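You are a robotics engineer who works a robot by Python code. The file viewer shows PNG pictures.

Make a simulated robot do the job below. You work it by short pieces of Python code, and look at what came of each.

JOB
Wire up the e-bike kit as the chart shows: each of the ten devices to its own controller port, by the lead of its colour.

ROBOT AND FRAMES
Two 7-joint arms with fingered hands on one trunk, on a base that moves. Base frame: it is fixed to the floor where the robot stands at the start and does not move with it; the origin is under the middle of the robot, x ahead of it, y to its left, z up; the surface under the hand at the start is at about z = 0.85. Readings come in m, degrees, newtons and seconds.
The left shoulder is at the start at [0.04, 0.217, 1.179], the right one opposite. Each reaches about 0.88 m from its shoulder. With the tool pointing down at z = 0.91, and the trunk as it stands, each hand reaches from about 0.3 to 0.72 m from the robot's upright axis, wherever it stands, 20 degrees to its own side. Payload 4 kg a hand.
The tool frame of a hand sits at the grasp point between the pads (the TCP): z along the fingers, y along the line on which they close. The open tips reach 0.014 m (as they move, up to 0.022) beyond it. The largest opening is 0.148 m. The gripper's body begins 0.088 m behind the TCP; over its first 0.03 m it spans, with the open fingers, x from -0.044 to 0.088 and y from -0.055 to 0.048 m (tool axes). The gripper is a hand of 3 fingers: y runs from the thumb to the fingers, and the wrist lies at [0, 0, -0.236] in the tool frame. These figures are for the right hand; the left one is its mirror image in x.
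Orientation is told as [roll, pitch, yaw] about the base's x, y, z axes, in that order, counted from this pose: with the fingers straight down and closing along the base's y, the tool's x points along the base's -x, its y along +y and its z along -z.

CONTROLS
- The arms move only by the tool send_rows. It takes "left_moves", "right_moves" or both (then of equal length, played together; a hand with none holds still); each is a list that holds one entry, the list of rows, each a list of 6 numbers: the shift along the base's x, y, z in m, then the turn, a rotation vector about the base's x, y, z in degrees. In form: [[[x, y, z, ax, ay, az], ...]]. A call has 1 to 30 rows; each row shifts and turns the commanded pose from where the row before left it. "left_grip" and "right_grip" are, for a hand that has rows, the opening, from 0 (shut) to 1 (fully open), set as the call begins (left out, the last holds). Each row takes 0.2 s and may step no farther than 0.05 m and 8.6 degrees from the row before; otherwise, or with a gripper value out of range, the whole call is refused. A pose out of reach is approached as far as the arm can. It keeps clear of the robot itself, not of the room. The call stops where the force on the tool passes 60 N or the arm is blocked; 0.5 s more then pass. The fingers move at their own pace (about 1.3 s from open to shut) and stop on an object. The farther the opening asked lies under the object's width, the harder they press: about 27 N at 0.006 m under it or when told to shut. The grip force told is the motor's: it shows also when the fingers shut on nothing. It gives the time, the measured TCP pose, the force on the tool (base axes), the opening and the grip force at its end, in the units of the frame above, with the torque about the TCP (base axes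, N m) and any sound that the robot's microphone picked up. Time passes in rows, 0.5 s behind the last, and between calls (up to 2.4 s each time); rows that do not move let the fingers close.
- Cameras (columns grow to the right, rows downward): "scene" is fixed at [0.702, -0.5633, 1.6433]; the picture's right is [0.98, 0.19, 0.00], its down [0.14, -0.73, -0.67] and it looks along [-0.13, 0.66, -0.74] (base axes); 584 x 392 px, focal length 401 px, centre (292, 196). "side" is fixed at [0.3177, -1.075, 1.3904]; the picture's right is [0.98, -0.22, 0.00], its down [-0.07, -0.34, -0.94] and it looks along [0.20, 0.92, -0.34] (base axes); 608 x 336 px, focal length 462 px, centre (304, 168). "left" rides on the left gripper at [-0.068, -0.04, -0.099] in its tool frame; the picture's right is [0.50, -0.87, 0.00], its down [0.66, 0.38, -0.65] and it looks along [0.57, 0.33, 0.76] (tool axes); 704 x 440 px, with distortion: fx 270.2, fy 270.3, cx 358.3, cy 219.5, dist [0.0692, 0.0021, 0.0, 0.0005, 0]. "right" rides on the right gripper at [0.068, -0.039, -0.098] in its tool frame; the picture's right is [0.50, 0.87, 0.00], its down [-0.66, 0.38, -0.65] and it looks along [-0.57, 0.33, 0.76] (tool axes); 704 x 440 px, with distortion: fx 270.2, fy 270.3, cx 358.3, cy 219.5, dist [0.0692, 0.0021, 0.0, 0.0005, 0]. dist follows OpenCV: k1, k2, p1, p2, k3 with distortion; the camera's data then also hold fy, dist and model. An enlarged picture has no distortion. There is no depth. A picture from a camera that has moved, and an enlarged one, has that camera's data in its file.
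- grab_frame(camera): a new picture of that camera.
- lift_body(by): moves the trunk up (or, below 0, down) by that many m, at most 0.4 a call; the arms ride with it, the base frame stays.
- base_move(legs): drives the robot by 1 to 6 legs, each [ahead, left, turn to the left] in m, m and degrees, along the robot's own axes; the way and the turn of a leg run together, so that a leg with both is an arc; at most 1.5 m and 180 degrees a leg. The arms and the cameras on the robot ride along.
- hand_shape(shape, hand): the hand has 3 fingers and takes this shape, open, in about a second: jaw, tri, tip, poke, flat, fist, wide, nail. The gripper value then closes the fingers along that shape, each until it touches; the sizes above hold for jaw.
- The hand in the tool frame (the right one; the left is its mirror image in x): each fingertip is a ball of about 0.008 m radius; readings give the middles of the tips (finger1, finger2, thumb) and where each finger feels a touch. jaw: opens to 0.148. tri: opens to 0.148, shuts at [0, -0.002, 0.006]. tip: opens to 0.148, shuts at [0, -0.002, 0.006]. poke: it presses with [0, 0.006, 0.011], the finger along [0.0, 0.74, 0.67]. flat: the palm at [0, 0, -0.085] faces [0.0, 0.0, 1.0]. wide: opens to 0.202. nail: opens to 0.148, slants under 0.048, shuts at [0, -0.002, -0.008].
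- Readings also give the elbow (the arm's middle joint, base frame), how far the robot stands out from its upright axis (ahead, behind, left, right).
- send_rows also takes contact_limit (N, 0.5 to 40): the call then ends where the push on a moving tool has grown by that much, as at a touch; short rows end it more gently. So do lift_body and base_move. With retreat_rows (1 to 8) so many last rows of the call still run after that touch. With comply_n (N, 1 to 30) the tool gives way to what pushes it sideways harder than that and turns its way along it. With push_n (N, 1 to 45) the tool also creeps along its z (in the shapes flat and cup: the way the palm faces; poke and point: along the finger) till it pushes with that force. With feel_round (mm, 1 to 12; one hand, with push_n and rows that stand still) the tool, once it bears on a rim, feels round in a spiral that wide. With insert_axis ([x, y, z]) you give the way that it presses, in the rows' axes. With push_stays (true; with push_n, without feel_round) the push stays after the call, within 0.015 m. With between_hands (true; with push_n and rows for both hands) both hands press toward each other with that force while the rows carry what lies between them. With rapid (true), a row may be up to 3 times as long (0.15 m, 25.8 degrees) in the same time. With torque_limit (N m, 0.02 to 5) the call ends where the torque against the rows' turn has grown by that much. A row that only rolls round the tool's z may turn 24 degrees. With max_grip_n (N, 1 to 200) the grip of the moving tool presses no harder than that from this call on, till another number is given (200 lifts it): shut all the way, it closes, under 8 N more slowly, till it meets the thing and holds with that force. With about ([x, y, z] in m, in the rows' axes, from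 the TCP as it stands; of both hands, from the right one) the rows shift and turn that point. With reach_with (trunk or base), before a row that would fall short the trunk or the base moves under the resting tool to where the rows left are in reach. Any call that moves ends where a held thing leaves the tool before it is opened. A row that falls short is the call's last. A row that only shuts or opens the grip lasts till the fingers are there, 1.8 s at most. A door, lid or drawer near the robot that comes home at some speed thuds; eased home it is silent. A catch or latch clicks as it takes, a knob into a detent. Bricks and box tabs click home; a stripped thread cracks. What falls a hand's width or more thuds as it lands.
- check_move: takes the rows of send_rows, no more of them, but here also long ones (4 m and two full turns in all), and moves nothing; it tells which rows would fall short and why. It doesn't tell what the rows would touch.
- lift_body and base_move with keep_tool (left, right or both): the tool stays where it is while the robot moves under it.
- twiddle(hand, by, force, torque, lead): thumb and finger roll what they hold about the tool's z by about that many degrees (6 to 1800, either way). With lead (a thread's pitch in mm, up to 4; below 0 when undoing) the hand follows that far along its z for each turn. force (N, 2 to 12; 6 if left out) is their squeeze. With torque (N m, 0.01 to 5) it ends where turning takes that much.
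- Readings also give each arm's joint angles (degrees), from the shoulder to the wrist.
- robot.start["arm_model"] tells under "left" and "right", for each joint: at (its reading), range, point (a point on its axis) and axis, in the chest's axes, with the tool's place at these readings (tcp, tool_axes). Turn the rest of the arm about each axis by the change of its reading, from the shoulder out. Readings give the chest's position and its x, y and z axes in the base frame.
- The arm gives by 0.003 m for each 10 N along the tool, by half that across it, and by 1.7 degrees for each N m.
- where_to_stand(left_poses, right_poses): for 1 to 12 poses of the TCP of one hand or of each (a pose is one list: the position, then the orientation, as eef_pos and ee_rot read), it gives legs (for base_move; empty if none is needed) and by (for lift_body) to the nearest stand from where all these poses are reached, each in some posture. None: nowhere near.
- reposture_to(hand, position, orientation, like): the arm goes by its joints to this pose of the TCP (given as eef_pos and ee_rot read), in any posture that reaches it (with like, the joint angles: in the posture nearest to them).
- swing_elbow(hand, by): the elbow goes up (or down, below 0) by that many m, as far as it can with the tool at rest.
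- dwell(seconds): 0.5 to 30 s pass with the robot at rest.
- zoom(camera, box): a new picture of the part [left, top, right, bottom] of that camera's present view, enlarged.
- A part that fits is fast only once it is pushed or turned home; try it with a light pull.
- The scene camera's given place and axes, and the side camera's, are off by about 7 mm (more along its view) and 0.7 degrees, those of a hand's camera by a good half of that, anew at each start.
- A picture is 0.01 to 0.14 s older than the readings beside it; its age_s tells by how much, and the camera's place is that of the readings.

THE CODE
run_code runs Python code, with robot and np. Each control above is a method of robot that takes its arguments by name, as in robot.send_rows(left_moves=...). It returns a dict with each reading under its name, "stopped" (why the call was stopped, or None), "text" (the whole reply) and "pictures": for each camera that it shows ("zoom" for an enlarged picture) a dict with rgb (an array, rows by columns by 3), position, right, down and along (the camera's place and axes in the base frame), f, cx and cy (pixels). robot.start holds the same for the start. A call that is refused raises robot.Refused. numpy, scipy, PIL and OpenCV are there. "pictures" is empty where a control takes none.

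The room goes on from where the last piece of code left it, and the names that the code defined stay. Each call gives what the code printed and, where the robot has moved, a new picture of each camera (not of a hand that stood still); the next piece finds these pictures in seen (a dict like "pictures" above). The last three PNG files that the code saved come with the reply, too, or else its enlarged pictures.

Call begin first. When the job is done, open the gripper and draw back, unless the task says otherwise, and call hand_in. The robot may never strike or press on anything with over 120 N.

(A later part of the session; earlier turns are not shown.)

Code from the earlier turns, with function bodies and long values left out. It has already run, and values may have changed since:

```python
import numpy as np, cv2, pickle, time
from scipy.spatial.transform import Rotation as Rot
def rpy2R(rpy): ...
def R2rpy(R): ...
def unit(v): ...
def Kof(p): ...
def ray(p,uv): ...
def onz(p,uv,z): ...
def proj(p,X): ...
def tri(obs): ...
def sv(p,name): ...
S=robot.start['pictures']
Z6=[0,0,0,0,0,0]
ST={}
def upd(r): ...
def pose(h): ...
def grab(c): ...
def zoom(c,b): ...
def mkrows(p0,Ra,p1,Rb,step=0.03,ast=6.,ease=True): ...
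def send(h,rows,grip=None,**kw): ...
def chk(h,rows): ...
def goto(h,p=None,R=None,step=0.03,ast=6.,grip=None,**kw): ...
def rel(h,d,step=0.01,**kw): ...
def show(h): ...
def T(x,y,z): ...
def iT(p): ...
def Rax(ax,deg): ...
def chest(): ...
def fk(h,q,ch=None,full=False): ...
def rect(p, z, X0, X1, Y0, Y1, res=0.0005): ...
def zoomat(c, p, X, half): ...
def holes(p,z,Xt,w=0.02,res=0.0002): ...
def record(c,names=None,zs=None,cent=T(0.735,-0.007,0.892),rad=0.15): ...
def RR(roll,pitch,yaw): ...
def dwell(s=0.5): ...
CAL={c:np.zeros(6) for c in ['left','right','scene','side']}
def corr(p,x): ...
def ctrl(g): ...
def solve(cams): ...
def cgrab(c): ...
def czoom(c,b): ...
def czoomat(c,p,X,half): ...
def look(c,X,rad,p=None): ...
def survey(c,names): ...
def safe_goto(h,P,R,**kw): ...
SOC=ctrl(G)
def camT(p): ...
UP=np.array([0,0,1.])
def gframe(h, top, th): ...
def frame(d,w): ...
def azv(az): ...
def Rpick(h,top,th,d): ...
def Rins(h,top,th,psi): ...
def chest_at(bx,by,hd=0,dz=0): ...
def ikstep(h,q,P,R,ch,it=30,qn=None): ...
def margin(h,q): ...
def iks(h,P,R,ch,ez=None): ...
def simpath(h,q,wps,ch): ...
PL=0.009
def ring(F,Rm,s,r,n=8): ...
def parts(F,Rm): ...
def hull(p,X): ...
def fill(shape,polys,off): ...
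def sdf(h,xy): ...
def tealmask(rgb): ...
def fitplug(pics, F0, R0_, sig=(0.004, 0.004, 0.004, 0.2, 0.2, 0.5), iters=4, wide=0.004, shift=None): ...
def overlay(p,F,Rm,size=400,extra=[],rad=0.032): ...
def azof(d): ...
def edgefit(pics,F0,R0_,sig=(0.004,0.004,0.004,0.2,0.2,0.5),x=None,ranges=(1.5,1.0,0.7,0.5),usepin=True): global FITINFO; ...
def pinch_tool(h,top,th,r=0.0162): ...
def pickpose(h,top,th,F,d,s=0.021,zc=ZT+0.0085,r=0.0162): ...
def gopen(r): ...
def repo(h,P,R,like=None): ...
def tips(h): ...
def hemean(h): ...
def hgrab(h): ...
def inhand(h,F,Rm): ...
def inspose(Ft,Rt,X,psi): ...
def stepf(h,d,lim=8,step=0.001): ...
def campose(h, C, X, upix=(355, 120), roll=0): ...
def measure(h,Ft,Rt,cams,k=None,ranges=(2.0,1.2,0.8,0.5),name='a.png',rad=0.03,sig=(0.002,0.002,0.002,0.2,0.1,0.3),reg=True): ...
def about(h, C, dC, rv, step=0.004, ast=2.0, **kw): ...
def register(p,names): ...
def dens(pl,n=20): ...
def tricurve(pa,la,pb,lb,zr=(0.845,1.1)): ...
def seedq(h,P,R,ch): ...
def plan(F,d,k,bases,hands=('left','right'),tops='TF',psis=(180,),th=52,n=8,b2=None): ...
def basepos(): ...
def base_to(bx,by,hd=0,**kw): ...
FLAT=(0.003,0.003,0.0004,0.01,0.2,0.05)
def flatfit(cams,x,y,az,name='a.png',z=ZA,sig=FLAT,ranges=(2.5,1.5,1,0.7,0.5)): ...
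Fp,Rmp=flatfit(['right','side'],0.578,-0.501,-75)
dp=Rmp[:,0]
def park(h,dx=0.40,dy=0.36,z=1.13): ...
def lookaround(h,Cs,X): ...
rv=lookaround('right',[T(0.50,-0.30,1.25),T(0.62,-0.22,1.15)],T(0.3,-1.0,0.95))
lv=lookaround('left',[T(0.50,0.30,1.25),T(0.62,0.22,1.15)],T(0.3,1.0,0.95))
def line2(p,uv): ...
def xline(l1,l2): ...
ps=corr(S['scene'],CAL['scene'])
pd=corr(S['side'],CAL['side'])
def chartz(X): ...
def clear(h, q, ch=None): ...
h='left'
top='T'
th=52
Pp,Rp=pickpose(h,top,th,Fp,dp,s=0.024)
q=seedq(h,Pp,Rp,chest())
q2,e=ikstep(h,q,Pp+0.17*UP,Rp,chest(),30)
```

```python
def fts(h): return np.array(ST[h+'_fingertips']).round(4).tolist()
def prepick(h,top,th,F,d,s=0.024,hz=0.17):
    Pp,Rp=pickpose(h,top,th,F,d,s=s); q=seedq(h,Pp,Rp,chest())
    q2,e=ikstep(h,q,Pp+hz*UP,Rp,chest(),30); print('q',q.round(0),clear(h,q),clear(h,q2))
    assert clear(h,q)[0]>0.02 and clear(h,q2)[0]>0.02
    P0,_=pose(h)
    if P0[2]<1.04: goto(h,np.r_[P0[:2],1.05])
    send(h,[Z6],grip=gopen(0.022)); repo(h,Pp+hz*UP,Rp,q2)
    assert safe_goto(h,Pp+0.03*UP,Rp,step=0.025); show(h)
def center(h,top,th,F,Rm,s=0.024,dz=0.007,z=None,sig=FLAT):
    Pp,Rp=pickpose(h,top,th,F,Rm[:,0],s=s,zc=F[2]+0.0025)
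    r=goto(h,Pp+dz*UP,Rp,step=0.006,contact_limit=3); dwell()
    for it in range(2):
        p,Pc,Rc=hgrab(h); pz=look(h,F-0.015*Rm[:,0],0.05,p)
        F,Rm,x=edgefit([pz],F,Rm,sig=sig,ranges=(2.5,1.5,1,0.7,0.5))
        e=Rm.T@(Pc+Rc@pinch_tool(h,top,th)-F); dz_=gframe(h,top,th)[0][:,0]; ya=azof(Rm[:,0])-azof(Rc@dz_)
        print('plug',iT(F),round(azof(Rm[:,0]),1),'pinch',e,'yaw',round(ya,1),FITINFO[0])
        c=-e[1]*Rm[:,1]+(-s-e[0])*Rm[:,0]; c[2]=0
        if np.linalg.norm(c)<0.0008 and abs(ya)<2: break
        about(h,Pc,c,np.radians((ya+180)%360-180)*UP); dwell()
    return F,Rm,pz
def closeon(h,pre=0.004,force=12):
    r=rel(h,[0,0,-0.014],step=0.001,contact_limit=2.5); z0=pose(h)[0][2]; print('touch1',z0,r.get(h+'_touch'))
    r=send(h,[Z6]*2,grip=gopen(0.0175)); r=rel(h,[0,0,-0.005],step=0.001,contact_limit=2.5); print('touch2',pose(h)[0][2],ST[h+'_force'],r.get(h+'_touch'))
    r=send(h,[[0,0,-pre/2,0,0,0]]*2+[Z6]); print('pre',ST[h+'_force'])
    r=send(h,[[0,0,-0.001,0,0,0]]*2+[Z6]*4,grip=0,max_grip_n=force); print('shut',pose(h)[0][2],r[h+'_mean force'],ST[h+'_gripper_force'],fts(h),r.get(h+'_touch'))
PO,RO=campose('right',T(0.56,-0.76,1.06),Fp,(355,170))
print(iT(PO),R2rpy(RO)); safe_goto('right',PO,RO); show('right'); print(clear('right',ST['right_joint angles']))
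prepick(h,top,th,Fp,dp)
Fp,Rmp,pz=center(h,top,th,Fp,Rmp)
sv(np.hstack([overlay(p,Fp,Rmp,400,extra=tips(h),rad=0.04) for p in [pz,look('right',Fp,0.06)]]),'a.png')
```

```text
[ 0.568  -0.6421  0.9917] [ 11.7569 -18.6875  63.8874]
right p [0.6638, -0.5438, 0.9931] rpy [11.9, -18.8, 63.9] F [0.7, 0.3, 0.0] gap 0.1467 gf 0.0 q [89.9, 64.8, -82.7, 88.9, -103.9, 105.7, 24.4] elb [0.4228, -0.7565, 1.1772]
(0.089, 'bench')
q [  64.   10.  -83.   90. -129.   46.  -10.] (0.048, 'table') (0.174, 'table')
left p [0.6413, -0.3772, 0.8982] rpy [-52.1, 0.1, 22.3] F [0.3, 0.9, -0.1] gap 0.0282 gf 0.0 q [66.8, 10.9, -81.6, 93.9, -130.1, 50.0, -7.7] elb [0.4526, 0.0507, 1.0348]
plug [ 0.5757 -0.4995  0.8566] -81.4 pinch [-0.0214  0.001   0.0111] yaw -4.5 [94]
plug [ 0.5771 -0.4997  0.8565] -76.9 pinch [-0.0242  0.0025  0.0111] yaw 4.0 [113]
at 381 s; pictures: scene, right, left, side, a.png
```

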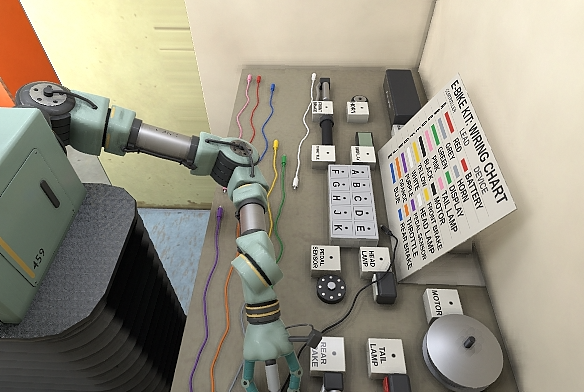

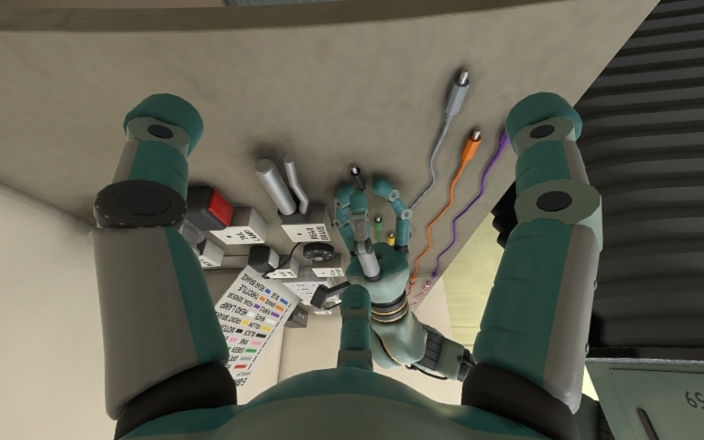

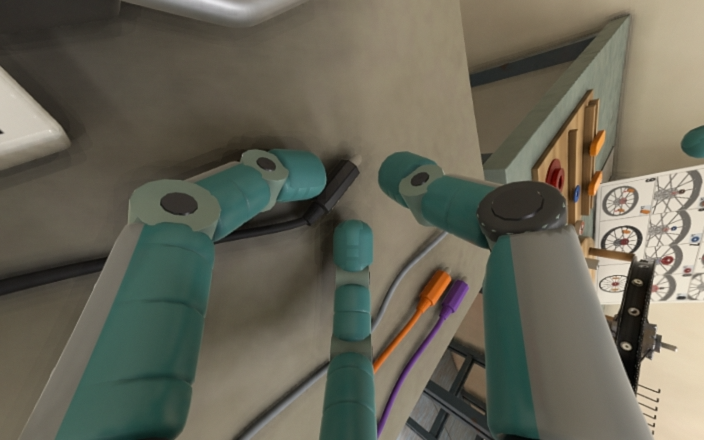

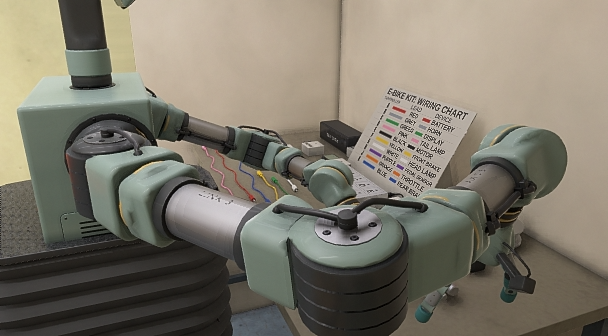

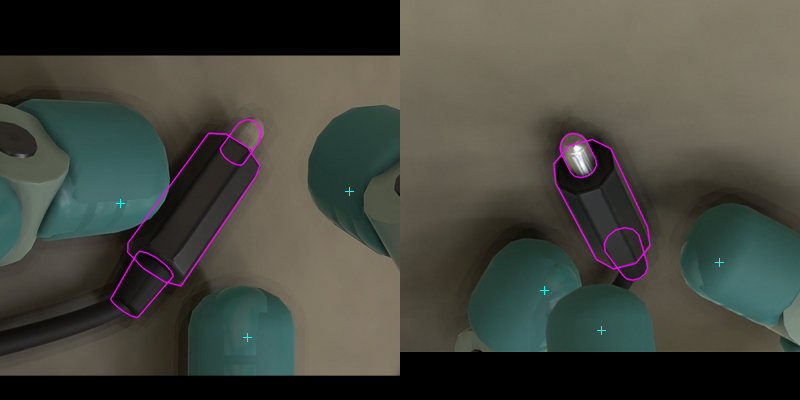

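```python
closeon(h)
ims=[overlay(look(c,Fp-0.015*dp,0.06),Fp,Rmp,400,extra=tips(h),rad=0.035) for c in [h,'right']]
p,Pc,Rc=hgrab(h); Ft=Rc.T@(Fp-Pc); Rt=Rc.T@Rmp
r=rel(h,[0,0,0.025],step=0.005); r=send(h,[Z6]*3); print(ST[h+'_gripper_force'],fts(h),r.get(h+'_touch'))
F4,Rm4,Ft,Rt,pics=measure(h,Ft,Rt,[h,'right'],ranges=(2.5,1.5,1,0.7,0.5),name='b.png')
def gripinfo(h,Ft,Rt):
    print('in-hand d',Rt[:,0].round(3),'theta',round(np.degrees(np.arcsin(Rt[2,0])),1),'tips in plug frame (mm)',((np.array(ST[h+'_fingertips'])-Ft)@Rt*1000).round(1).tolist())
gripinfo(h,Ft,Rt); sv(np.hstack(ims),'a.png')
```

```text
STOPPED: stopped in row 11 (left hand): the force on the tool changed by as much as was asked; the commanded pose now lies on the row's line, as far along as the tool got
touch1 0.8711 [[-0.0217, 0.0172, 0.0111], [0.0226, 0.018, 0.0113], None]
STOPPED: stopped in row 5 (left hand): the force on the tool changed by as much as was asked; the commanded pose now lies on the row's line, as far along as the tool got
touch2 0.8697 [1.0, 0.6, 1.7] [[-0.0179, 0.015, 0.0111], [0.018, 0.0149, 0.0106], None]
pre [-0.3, -0.2, 5.5]
shut 0.8647 [0.08, 0.29, 5.22] 12.2 [[-0.0104, 0.0031, 0.0047], [0.0105, 0.0033, 0.0052], [-0.0005, -0.0073, 0.0035]] [[-0.0058, 0.0033, 0.0059], [0.0064, 0.0043, 0.0059], [0.0006, -0.0026, 0.0074]]
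11.7 [[-0.0116, 0.0039, 0.0052], [0.0106, 0.0043, 0.0045], [0.0004, -0.0051, 0.0032]] [[-0.0067, 0.0051, 0.0062], [0.0067, 0.0052, 0.0066], [-0.0001, -0.0001, 0.0068]]
F [ 0.5768 -0.4992  0.8799] d [ 0.2482 -0.9687 -0.0025] x [-0.0005 -0.0009  0.0011  0.0006  0.022  -0.0899] [42, 23] tip-hole None
in-hand d [-0.029 -0.618  0.786] theta 51.8 tips in plug frame (mm) [[-21.6, 10.3, 1.1], [-23.0, -11.8, 1.2], [-17.9, -1.8, 9.4]]
at 391 s; pictures: scene, left, side, b.png, a.png
```

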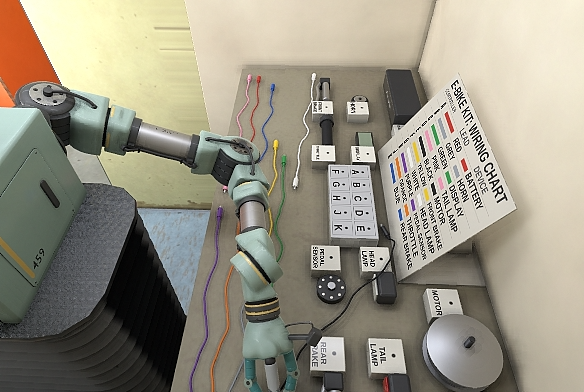

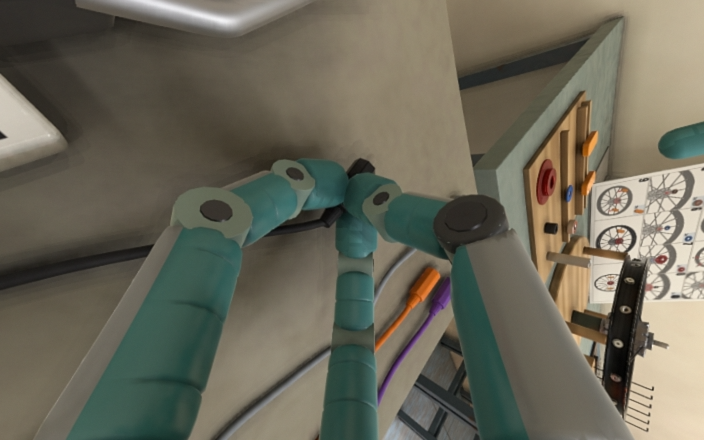

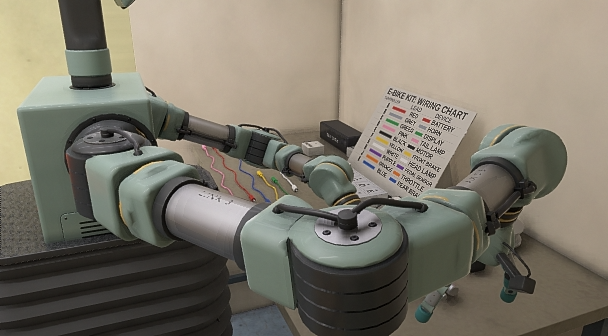

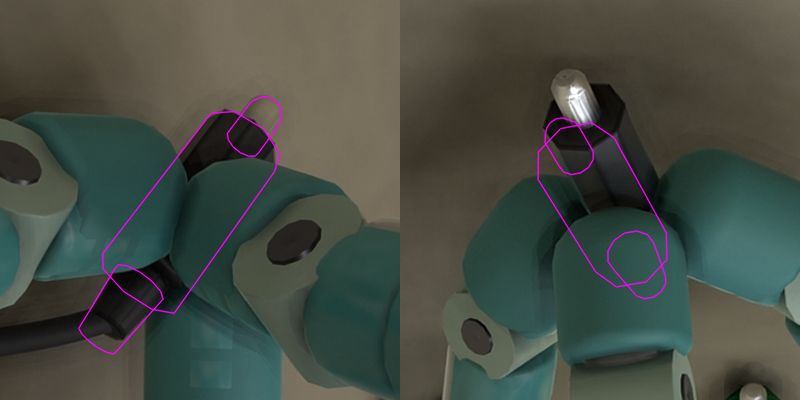

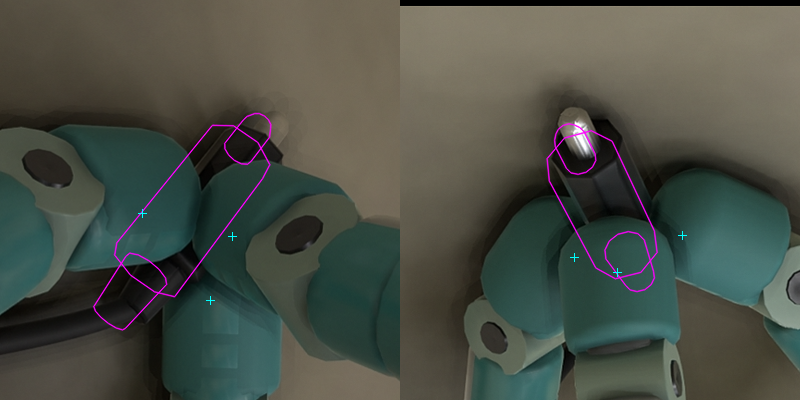

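```python
src='''
def silpts(p,F,Rm,loc):
    s=p['f']/((F-p['position'])@p['along'])*0.001
    uvs={k:proj(p,F+v@Rm.T) for k,v in loc.items()}
    hs={k:cv2.convexHull(v.astype(np.float32))[:,0].astype(float) for k,v in uvs.items()}
    U=[];N=[]
    for k in ['body','rel','pin']:
        a=hs[k]; e=np.roll(a,-1,0)-a; ln=np.linalg.norm(e,axis=1)+1e-9; cum=np.r_[0,np.cumsum(ln)]
        t=np.arange(0.3*s,cum[-1],0.8*s); i=np.clip(np.searchsorted(cum,t)-1,0,len(a)-1)
        uv=a[i]+e[i]*((t-cum[i])/ln[i])[:,None]; n=np.stack([e[i,1],-e[i,0]],1)/ln[i][:,None]; ok=np.ones(len(t),bool)
        for j in hs:
            if j!=k: ok&=sdf(hs[j],uv)>0.3*s
        U.append(uv[ok]);N.append(n[ok])
    return np.vstack(U),np.vstack(N),s
def prep(p,F,mm):
    s=p['f']/((F-p['position'])@p['along'])*0.001
    lab=cv2.cvtColor(p['rgb'],cv2.COLOR_RGB2LAB).astype(np.float32); lab[...,0]=np.log(lab[...,0]+30)*70
    lab=cv2.GaussianBlur(lab,(0,0),0.8)
    unk=cv2.dilate(tealmask(p['rgb']).astype(np.uint8),np.ones((7,7)))>0
    gx=cv2.Sobel(lab,cv2.CV_32F,1,0)/8; gy=cv2.Sobel(lab,cv2.CV_32F,0,1)/8
    xx=(gx*gx).sum(2);yy=(gy*gy).sum(2);xy=(gx*gy).sum(2); m2=xx+yy+1e-6
    w=np.clip(np.sqrt(m2)/5,0,1)**1.5/m2; w[unk]=0
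    J=np.stack([(xx-yy)*w,2*xy*w,m2*w],-1).astype(np.float32)
    sg=max(0.7,mm*s); return cv2.GaussianBlur(J,(0,0),sg)*np.sqrt(sg*sg+1)
def escore(pics,pre,F,Rm,loc):
    sc=0
    for p,J in zip(pics,pre):
        U,N,s=silpts(p,F,Rm,loc); H,W=J.shape[:2]; i=np.round(U).astype(int); ok=(i[:,0]>=0)&(i[:,0]<W)&(i[:,1]>=0)&(i[:,1]<H)
        j=J[i[ok,1],i[ok,0]]; n=N[ok]
        sc+=np.clip(j[:,0]*(n[:,0]**2-n[:,1]**2)+j[:,1]*2*n[:,0]*n[:,1],-0.2,1.2).sum()
    return sc
def searchfit(pics,F0,R0_,sig=(0.002,0.0015,0.0015,0.15,0.08),piv=0.02,n=500,top=5,seed=0):
    rng=np.random.default_rng(seed); loc=parts(np.zeros(3),np.eye(3)); sig=np.array(sig); C0=F0-piv*R0_[:,0]
    def ps(x):
        Rm=R0_@Rot.from_rotvec([0,x[3],x[4]]).as_matrix(); return C0+R0_@x[:3]+piv*Rm[:,0],Rm
    pre=[prep(p,F0,0.7) for p in pics]; fine=[prep(p,F0,0.2) for p in pics]
    f=lambda x:escore(pics,pre,*ps(x),loc)-1.0*((x/sig)**2).sum()
    X=rng.normal(size=(n,5))*sig; X[0]=0; v=np.array([f(x) for x in X])
    for sc in (0.35,0.2):
        b=np.argsort(-v)[:12]; Y=np.repeat(X[b],n//30,0)+rng.normal(size=(12*(n//30),5))*sig*sc
        X=np.vstack([X[b],Y]); v=np.r_[v[b],[f(y) for y in Y]]
    cand=[np.zeros(5)]
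    for i in np.argsort(-v):
        if all(np.abs((X[i]-c)/sig).max()>0.4 for c in cand): cand.append(X[i])
        if len(cand)>top: break
    best=None
    for x in cand:
        F,Rm=ps(x); F,Rm,_=edgefit(pics,F,Rm,sig=np.r_[np.minimum(sig,[0.001]*3+[0.06,0.06]),0.3],ranges=(1.2,0.8,0.5))
        y=np.r_[R0_.T@(F-piv*Rm[:,0]-C0),-R0_[:,2]@Rm[:,0],R0_[:,1]@Rm[:,0]]
        s=escore(pics,fine,F,Rm,loc)-1.0*((y/sig)**2).sum()
        if best is None or s>best[0]: best=(s,F,Rm,y,FITINFO)
    return best[1],best[2],best[3],best[0],best[4][0]
def measure(h,Ft,Rt,cams,k=None,name='a.png',rad=0.03,sig=(0.0015,0.001,0.001,0.1,0.06),reg=True):
    p,Pc,Rc=hgrab(h); Fe=Pc+Rc@Ft; Re=Rc@Rt; X=None if k is None else SOC[k]
    pics=[look(c,Fe-0.008*Re[:,0],0.065,p if c==h else None) for c in cams]
    if k and reg:
        nb=sorted(SOC,key=lambda n:np.linalg.norm(SOC[n]-X))[:4]; pics=[register(q,nb) for q in pics]
        print('reg',[None if q['reg'] is None else (iT(q['reg'])*1000).round(1).tolist() for q in pics])
        if h in cams and pics[cams.index(h)]['reg'] is not None: Pc=Pc+pics[cams.index(h)]['reg']; Fe=Pc+Rc@Ft
    F,Rm,x,sc,n=searchfit(pics,Fe,Re,sig=sig)
    print('F',iT(F),'d',iT(Rm[:,0]).round(3),'x',x,'score',round(sc),n,'tip-hole',None if X is None else (1000*iT(F+PL*Rm[:,0]-X)).round(1))
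    sv(np.hstack([overlay(p,F,Rm,360,extra=[] if X is None else [X],rad=rad) for p in pics]),name)
    return F,Rm,Rc.T@(F-Pc),Rc.T@Rm,pics
'''
open('/workdir/lib/h10.py','w').write(src); exec(src)
t=time.time()
F4,Rm4,Ft,Rt,pics=measure(h,Ft,Rt,[h,'right'],sig=(0.002,0.0015,0.002,0.2,0.08)); gripinfo(h,Ft,Rt); print(time.time()-t)
```

```text
F [ 0.5752 -0.5028  0.8747] d [ 0.217 -0.972 -0.084] x [ 0.0032 -0.0018 -0.0035  0.0818 -0.0303] score 64 [41, 43] tip-hole None
in-hand d [ 0.001 -0.552  0.834] theta 56.5 tips in plug frame (mm) [[-25.5, 12.7, 1.0], [-26.3, -8.7, 6.7], [-22.2, 3.3, 12.4]]
8.292569637298584
at 391 s; pictures: a.png
```

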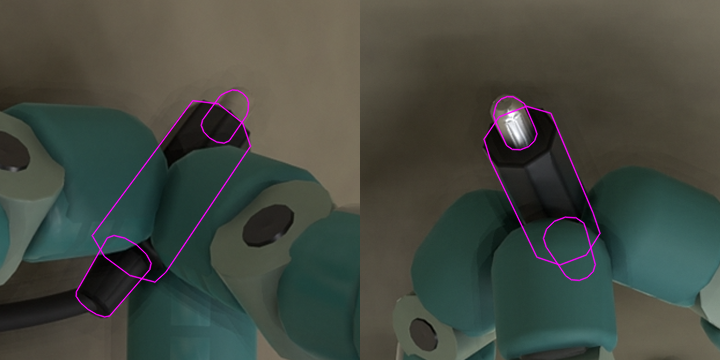

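```python
def path(h,wps,step=0.02,ast=5.,dry=False,**kw):
    P,R=pose(h); rows=[];big=[]; q=np.array(ST[h+'_joint angles']); o,w,mm,ez=simpath(h,q,wps,chest())
    cl=[clear(h,x) for x in o]; print('sim',o[-1],w,mm,min(cl))
    for P2,R2 in wps: rows+=mkrows(P,R,P2,R2,step,ast); big+=mkrows(P,R,P2,R2,0.15,30,ease=False); P,R=P2,R2
    c=chk(h,big[:30])['text']
    if not c.startswith('every row'): print('NOT MOVED',c[:400]); return False
    if min(cl)[0]<0.01: print('NOT MOVED: clearance',cl); return False
    if dry: return True
    r=send(h,rows,**kw); return not r['stopped']
park('right',dx=0.36,dy=0.42)
P0,R0_=pose(h)
Rh=Rax(azv(-110),25)@Rpick(h,top,th,azv(-20)); print(iT(Rh[:,2]))
ok=path(h,[(P0+0.1*UP,R0_),(T(0.62,-0.36,1.2),Rax(azv(-135),15)@Rpick(h,top,th,azv(-45))),(T(0.72,-0.22,1.38),Rh)],step=0.015)
dwell(); show(h); print(fts(h),ST.get('left_touch'))
```

```text
right p [0.5387, -0.6209, 1.1296] rpy [0.2, -0.2, 68.6] F [0.2, -0.1, 0.3] gap 0.1467 gf 0.0 q [127.8, 74.1, -97.1, 110.8, -129.8, 148.9, 9.9] elb [0.3476, -0.7942, 1.2469]
[ 0.9156 -0.3333 -0.225 ]
sim [ 112.   30.  -72.   98. -150.   79.   34.] 0.0 13 (0.138, 'table')
left p [0.7468, -0.1008, 1.3788] rpy [-76.9, -0.2, 79.8] F [-0.2, -0.4, 0.0] gap 0.0069 gf 11.9 q [106.4, 28.0, -62.3, 98.8, -156.3, 87.8, 25.7] elb [0.416, 0.1517, 1.2802]
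[[-0.0105, 0.0037, 0.0046], [0.0102, 0.0038, 0.0053], [0.0004, -0.0051, 0.0032]] [[-0.0064, 0.0058, 0.0069], [0.0066, 0.0048, 0.0068], [-0.0002, -0.0006, 0.0057]]
at 407 s; pictures: scene, right, left, side
```

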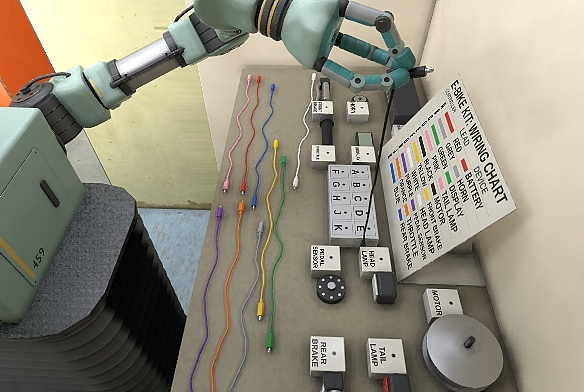

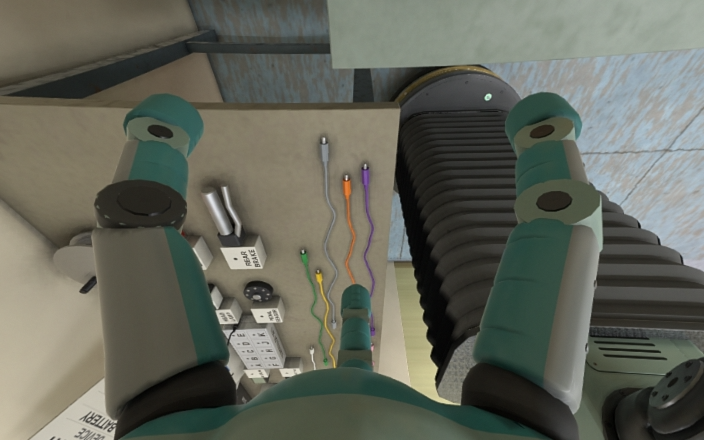

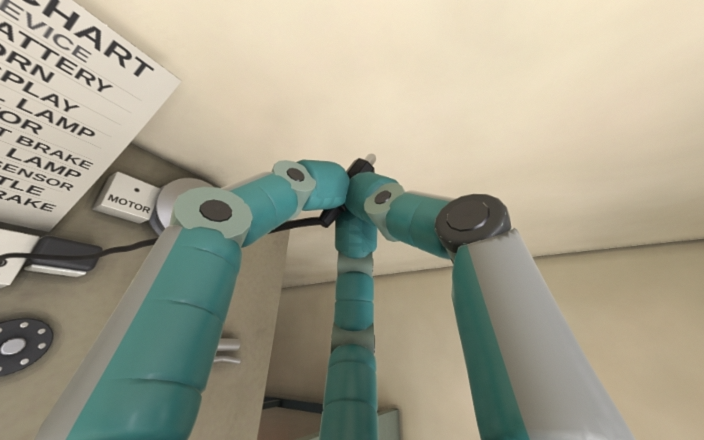

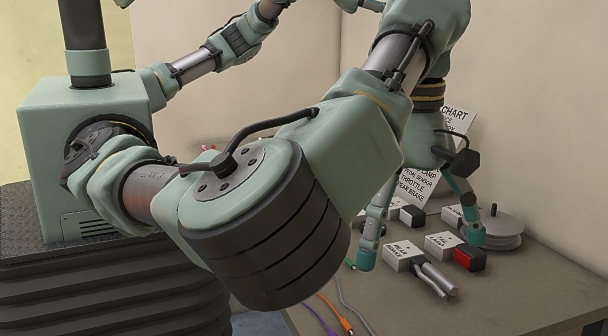

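```python
P0,R0_=pose(h)
r=rel(h,T(0.02,0.03,0.10),step=0.006,contact_limit=3); dwell(1); show(h)
sv(look('scene',T(0.72,-0.17,0.92),0.15),'a.png')
if not r['stopped']:
    path(h,[(T(0.62,-0.40,1.48),Rax(azv(-150),25)@Rpick(h,top,th,azv(-60)))],step=0.008,ast=2); dwell(2); show(h)
```

```text
left p [0.7598, -0.068, 1.4797] rpy [-76.9, -0.2, 79.8] F [-0.3, 0.4, 0.3] gap 0.0069 gf 12.1 q [116.1, 24.0, -59.4, 77.4, -145.1, 85.3, 10.7] elb [0.4048, 0.129, 1.3385]
sim [ 112.   11.  -50.   76. -117.   73.   -4.] 0.0 25 (0.338, 'back')
left p [0.6762, -0.2958, 1.4809] rpy [-77.2, 0.2, 38.9] F [0.6, 0.1, -1.3] gap 0.0068 gf 11.9 q [111.1, 9.6, -46.9, 76.5, -119.6, 75.6, -4.7] elb [0.4468, 0.046, 1.3239]
at 425 s; pictures: scene, left, side, a.png
```

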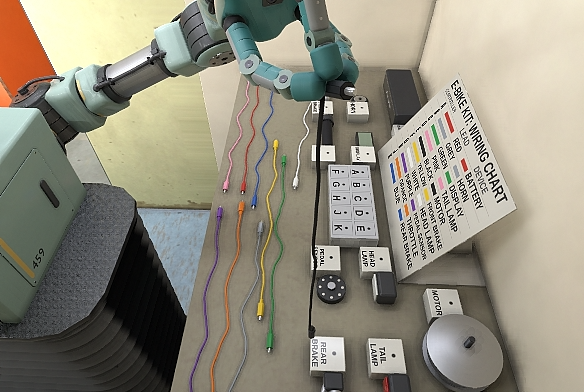

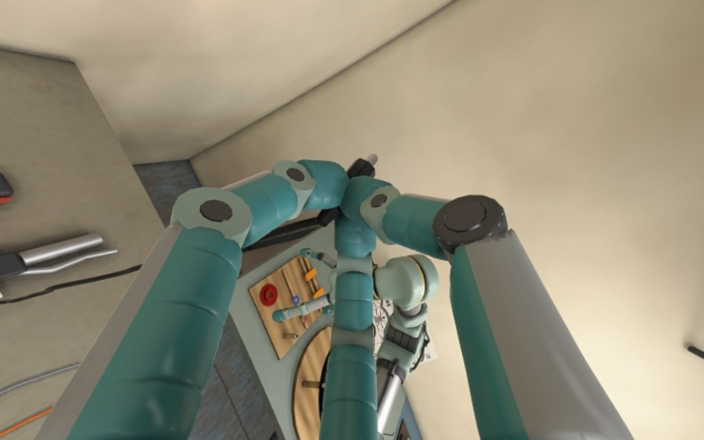

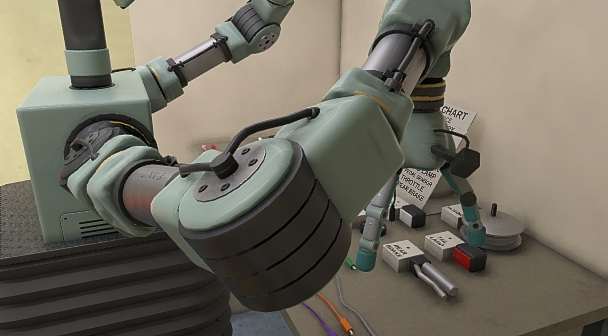

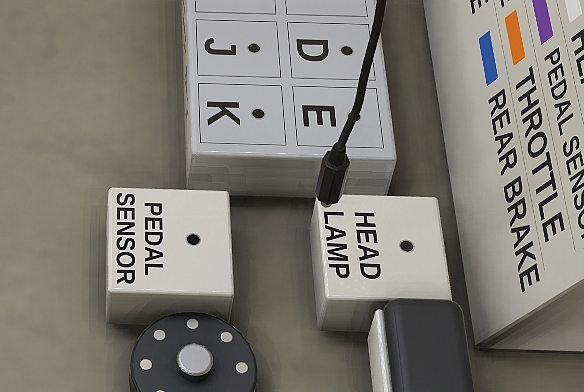

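```python
P0,R0_=pose(h)
def unroll(h,top,Rt):
    return frame(Rt[:,0],gframe(h,top,52)[0][:,2])
Rt=unroll(h,top,Rt)
P1,R1=inspose(Ft,Rt,SOC['E']+0.03*UP,180)
path(h,[(T(0.595,-0.48,1.45),R0_)],step=0.008); dwell(2)
path(h,[(T(0.595,-0.48,1.415),R0_),(T(0.595,-0.40,1.35),R0_),(T(0.60,-0.22,1.2),Rpick(h,top,th,azv(-45)))],step=0.012,ast=3)
sv(look('scene',T(0.6,-0.35,0.9),0.25),'a.png')
path(h,[(T(0.69,-0.11,1.05),R1),(P1+0.03*UP,R1)],step=0.015,ast=4); show(h); print(fts(h),ST.get('left_touch'))
```

```text
sim [ 110.    3.  -51.   79. -127.   71.    7.] 0.0 26 (0.36, 'back')
sim [  97.   42.  -64.  117. -124.   84.   11.] 0.0001 26 (0.268, 'table')
sim [ 102.   32. -110.   89. -130.   70. -134.] 0.0 28 (0.118, 'table')
left p [0.7562, 0.0213, 0.9769] rpy [33.5, -0.2, -81.0] F [-0.7, -0.2, 0.1] gap 0.0069 gf 11.9 q [100.7, 33.2, -106.8, 90.6, -132.5, 73.0, -134.3] elb [0.412, 0.1794, 1.2238]
[[-0.0101, 0.0033, 0.005], [0.0094, 0.0026, 0.0044], [0.0001, -0.003, 0.002]] [[-0.0066, 0.0037, 0.009], [0.0063, 0.0051, 0.0088], None]
at 452 s; pictures: scene, left, side, a.png
```

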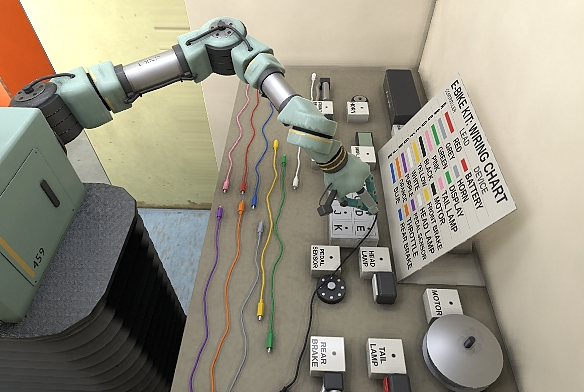

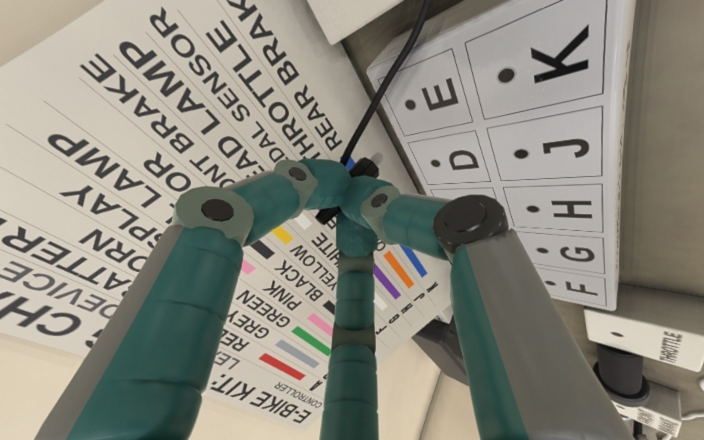

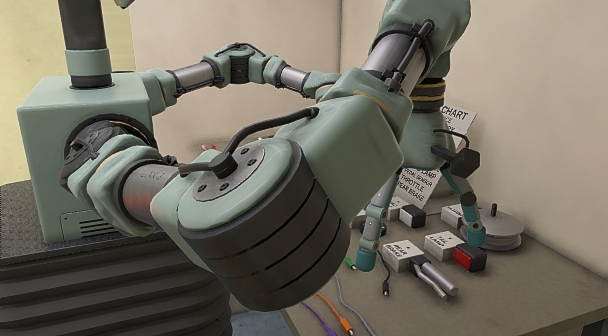

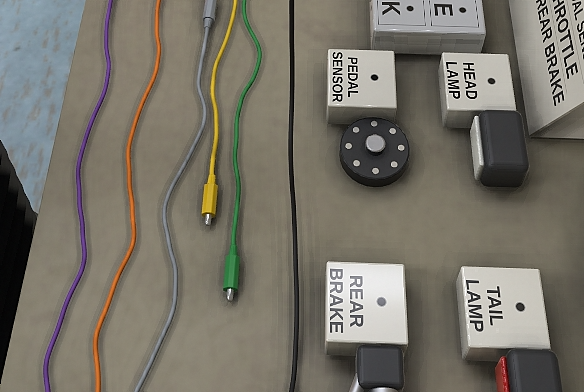

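```python
PO,RO=campose('right',T(0.64,-0.40,1.07),SOC['E']+0.015*UP,(355,170)); print(iT(PO),R2rpy(RO))
path('right',[(PO+0.05*UP,RO),(PO,RO)],step=0.04,ast=8); show('right')
rel(h,[0,0,-0.03],step=0.01)
F4,Rm4,Ft,Rt,pics=measure(h,Ft,Rt,[h,'right','scene'],'E',sig=(0.002,0.0015,0.002,0.25,0.08)); Rt=unroll(h,top,Rt); gripinfo(h,Ft,Rt)
```

```text
[ 0.6879 -0.2799  1.0263] [ 18.4011 -28.2403  43.4136]
sim [  86.   22.  -73.   79. -114.   86.   81.] 0.0001 23 (0.111, 'bench')
right p [0.7231, -0.1643, 1.0276] rpy [17.9, -28.0, 43.7] F [0.5, -0.6, 0.6] gap 0.1467 gf 0.0 q [82.5, 21.0, -66.8, 80.5, -120.8, 91.3, 80.1] elb [0.5535, -0.5195, 1.1413]
reg [[-0.1, -0.5, -0.4], [0.1, -0.7, -1.0], [-0.1, 0.3, 0.2]]
F [ 0.7569 -0.0992  0.9199] d [-0.195  0.013 -0.981] x [ 0.0002  0.0007 -0.     -0.198  -0.0138] score 100 [52, 62, 29] tip-hole [-6.3 -2.  19.6]
in-hand d [ 0.015 -0.706  0.708] theta 45.1 tips in plug frame (mm) [[-24.6, 9.8, 5.8], [-24.2, -9.7, 6.7], [-22.1, -0.4, 12.4]]
at 459 s; pictures: scene, right, left, side, a.png
```

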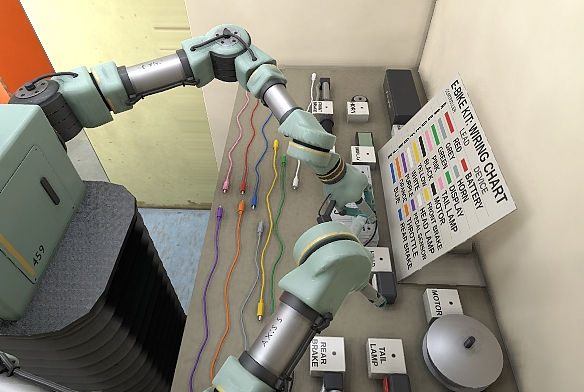

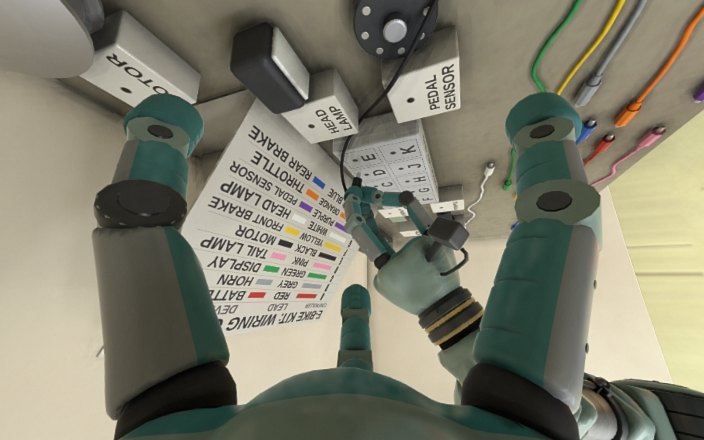

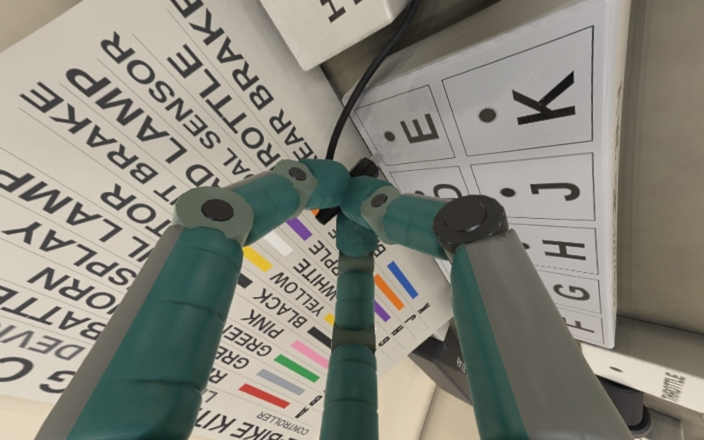

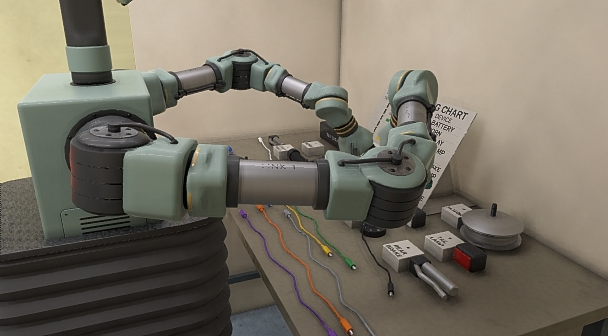

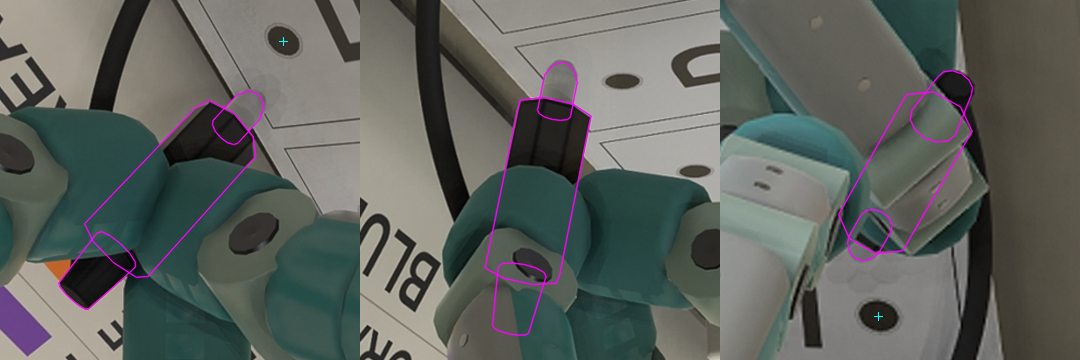

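```python
def align(h,F,Rm,k,dz,rot=True):
    tip=F+PL*Rm[:,0]; rv=np.cross(Rm[:,0],-UP)*(1 if rot else 0)
    r=about(h,tip,SOC[k]+dz*UP-tip,rv,step=0.005,ast=3); send(h,[Z6]); return r
align(h,F4,Rm4,'E',0.005)
F4,Rm4,Ft,Rt,pics=measure(h,Ft,Rt,[h,'right'],'E',name='b.png'); Rt=unroll(h,top,Rt)
align(h,F4,Rm4,'E',0.0015)
F4,Rm4,Ft,Rt,pics=measure(h,Ft,Rt,[h,'right'],'E',name='c.png'); Rt=unroll(h,top,Rt); gripinfo(h,Ft,Rt)
```

```text
reg [[0.3, 0.5, 0.8], [0.2, -0.7, -1.1]]
F [ 0.7614 -0.0968  0.9062] d [-0.049 -0.019 -0.999] x [ 0.0002 -0.0005 -0.0008 -0.0478  0.022 ] score 77 [49, 49] tip-hole [-0.6  0.1  5.8]
reg [[0.1, -1.1, -0.9], [-0.0, -0.6, -1.0]]
F [ 0.7619 -0.0962  0.9009] d [-0.038  0.005 -0.999] x [-0.0004 -0.0005 -0.0001 -0.0378 -0.0078] score 80 [43, 49] tip-hole [0.1 1.  0.5]
in-hand d [ 0.001 -0.764  0.645] theta 40.2 tips in plug frame (mm) [[-23.7, 10.8, 7.0], [-23.5, -8.7, 7.9], [-20.8, 0.6, 13.4]]
at 467 s; pictures: scene, left, side, b.png, c.png
```

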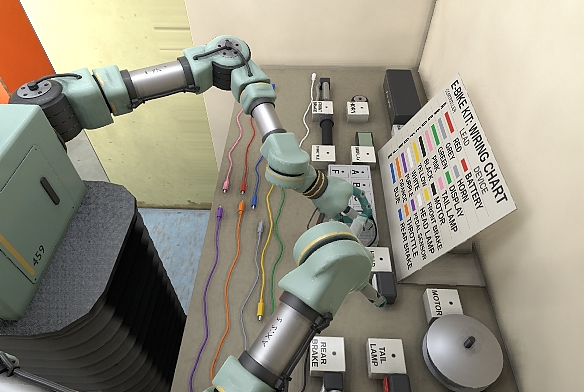

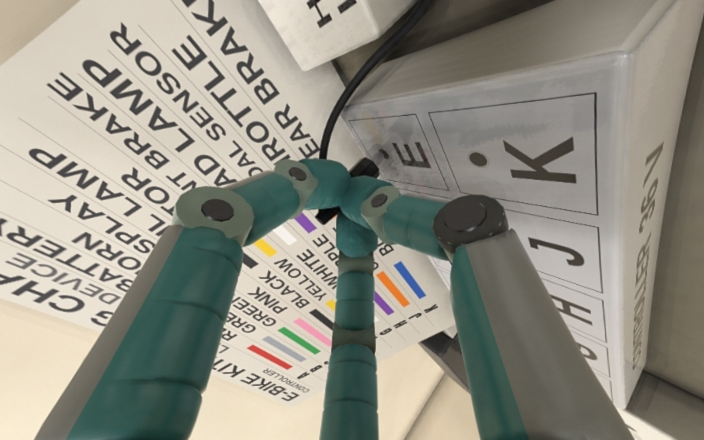

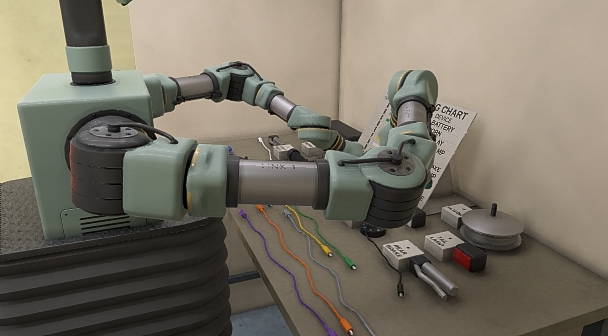

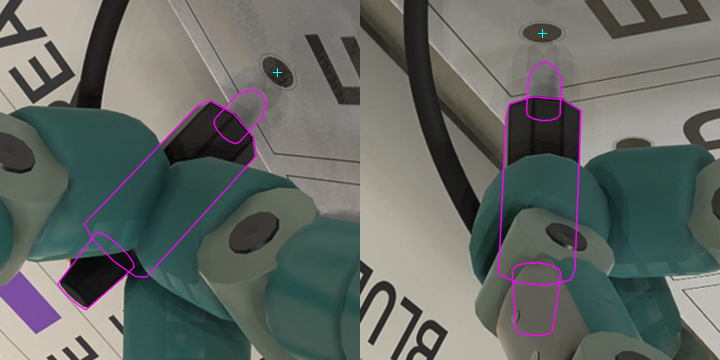

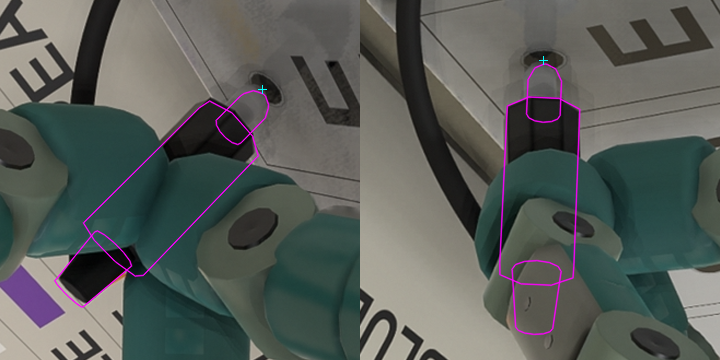

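```python
r=rel(h,T(0,-0.0005,-0.008),step=0.001,contact_limit=4); print(pose(h)[0],ST[h+'_force'],r.get(h+'_touch'))
F4,Rm4,Ft,Rt,pics=measure(h,Ft,Rt,[h,'right'],'E',sig=(0.003,0.0015,0.002,0.15,0.08)); Rt=unroll(h,top,Rt); gripinfo(h,Ft,Rt)
```

```text
STOPPED: stopped in row 9 (left hand): the force on the tool changed by as much as was asked; the commanded pose now lies on the row's line, as far along as the tool got
[0.7544 0.0229 0.9222] [0.3, 0.2, 1.2] [[-0.0064, 0.0042, 0.0087], [0.0066, 0.0045, 0.0092], None]
reg [[-0.4, -0.2, -0.6], [0.1, -0.7, -1.1]]
F [ 0.7614 -0.0977  0.898 ] d [-0.07   0.02  -0.997] x [-0.0001  0.     -0.0007 -0.0328 -0.0151] score 79 [52, 55] tip-hole [-0.7 -0.4 -2.4]
in-hand d [ 0.016 -0.785  0.62 ] theta 38.3 tips in plug frame (mm) [[-23.5, 10.7, 7.9], [-23.0, -8.8, 8.7], [-20.3, 0.6, 14.1]]
at 470 s; pictures: scene, left, side, a.png
```

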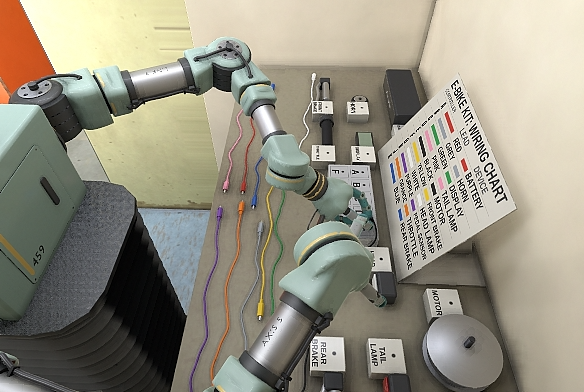

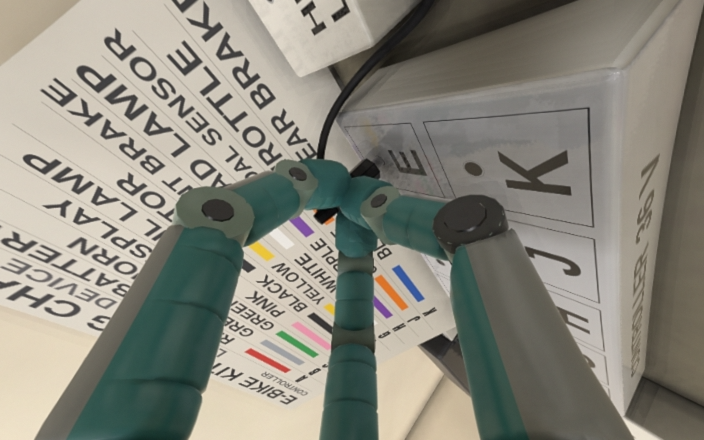

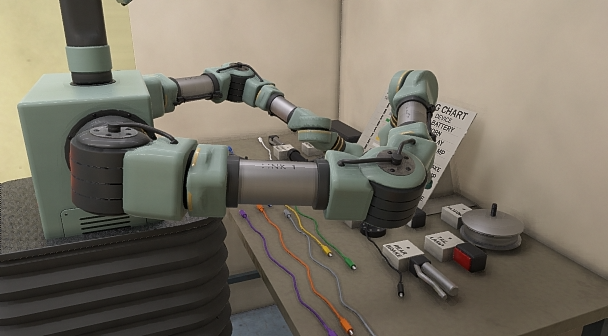

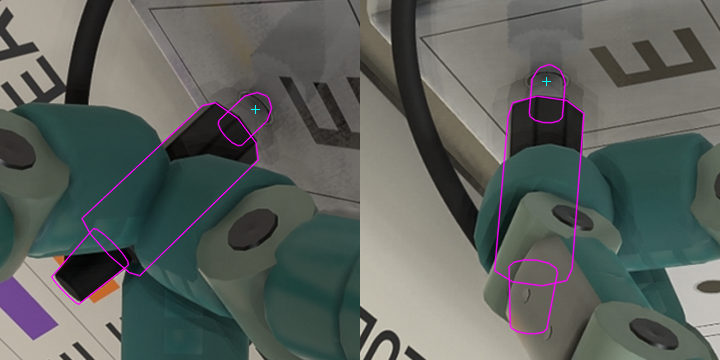

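```python
r=rel(h,T(-0.001,0,-0.006),step=0.002); print(pose(h)[0],ST[h+'_force'],r.get(h+'_touch'))
F4,Rm4,Ft,Rt,pics=measure(h,Ft,Rt,[h,'right'],'E',sig=(0.003,0.0015,0.002,0.15,0.08)); Rt=unroll(h,top,Rt); gripinfo(h,Ft,Rt)
```

```text
[0.7544 0.0235 0.9207] [0.5, 0.1, 6.3] [[-0.0055, 0.0044, 0.0096], [0.006, 0.0052, 0.0098], None]
reg [[-0.2, -0.2, -0.4], [0.1, -0.7, -1.1]]
F [ 0.7616 -0.0966  0.8966] d [-0.047  0.037 -0.998] x [-0.0007 -0.0001 -0.0002  0.0146 -0.019 ] score 76 [49, 53] tip-hole [-0.3  0.8 -3.8]
in-hand d [ 0.035 -0.775  0.631] theta 39.1 tips in plug frame (mm) [[-23.2, 10.7, 8.1], [-23.5, -8.8, 7.2], [-19.8, 0.6, 14.3]]
at 471 s; pictures: scene, side, a.png
```

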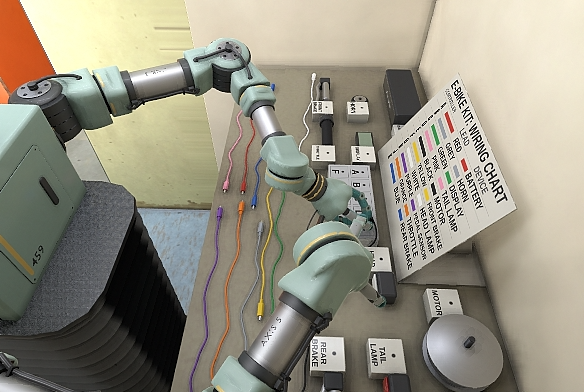

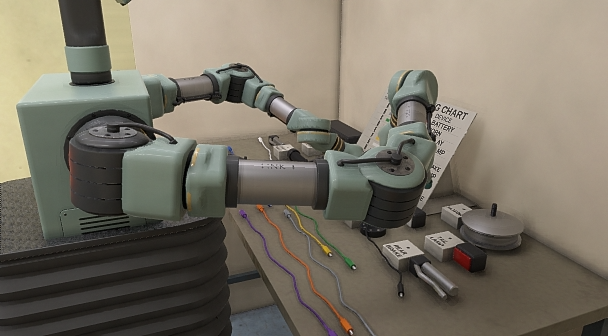

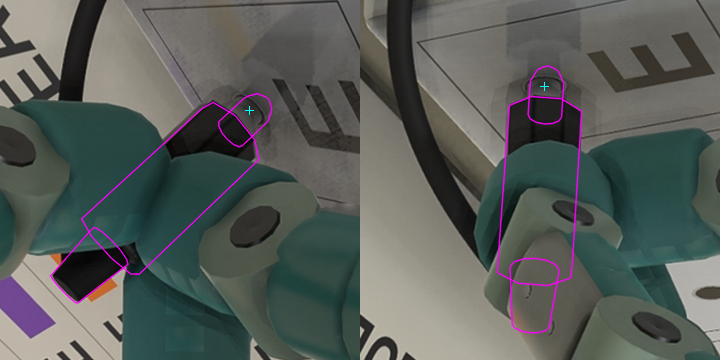

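```python
r=send(h,[[0,0,0.002,0,0,0]]*2+[Z6]*2,grip=gopen(0.021)); print(ST[h+'_force'])
rel(h,T(-0.015,0,0.005),step=0.005); dwell()
def standing(k,cams,name='a.png',d0=0.005):
    X=SOC[k]; nb=sorted(SOC,key=lambda n:np.linalg.norm(SOC[n]-X))[1:4]
    pics=[register(look(c,X+0.015*UP,0.075),nb) for c in cams]
    print('reg',[None if q['reg'] is None else (iT(q['reg'])*1000).round(1).tolist() for q in pics])
    F,Rm,x,sc,n=searchfit(pics,X+d0*UP,frame(-UP,azv(180)),sig=(0.003,0.0007,0.0007,0.08,0.08),piv=0.0,n=300)
    print(k,'face-hole mm',(1000*iT(F-X)).round(1),'d',iT(Rm[:,0]).round(3),round(sc),n)
    sv(np.hstack([overlay(p,F,Rm,360,extra=[X],rad=0.03) for p in pics]),name); return F,Rm
F,Rm=standing('E',[h,'right'])
sv(np.hstack([look(c,SOC['E']+0.003*UP,0.018)['rgb'] for c in [h,'right']]),'b.png')
```

```text
[-0.2, -0.2, 0.3]
reg [[0.2, -0.1, 0.2], [0.1, -0.4, -0.7]]
E face-hole mm [0.3 0.5 5.3] d [-0.021  0.039 -0.999] 159 [101, 79]
at 474 s; pictures: scene, left, side, a.png, b.png
```

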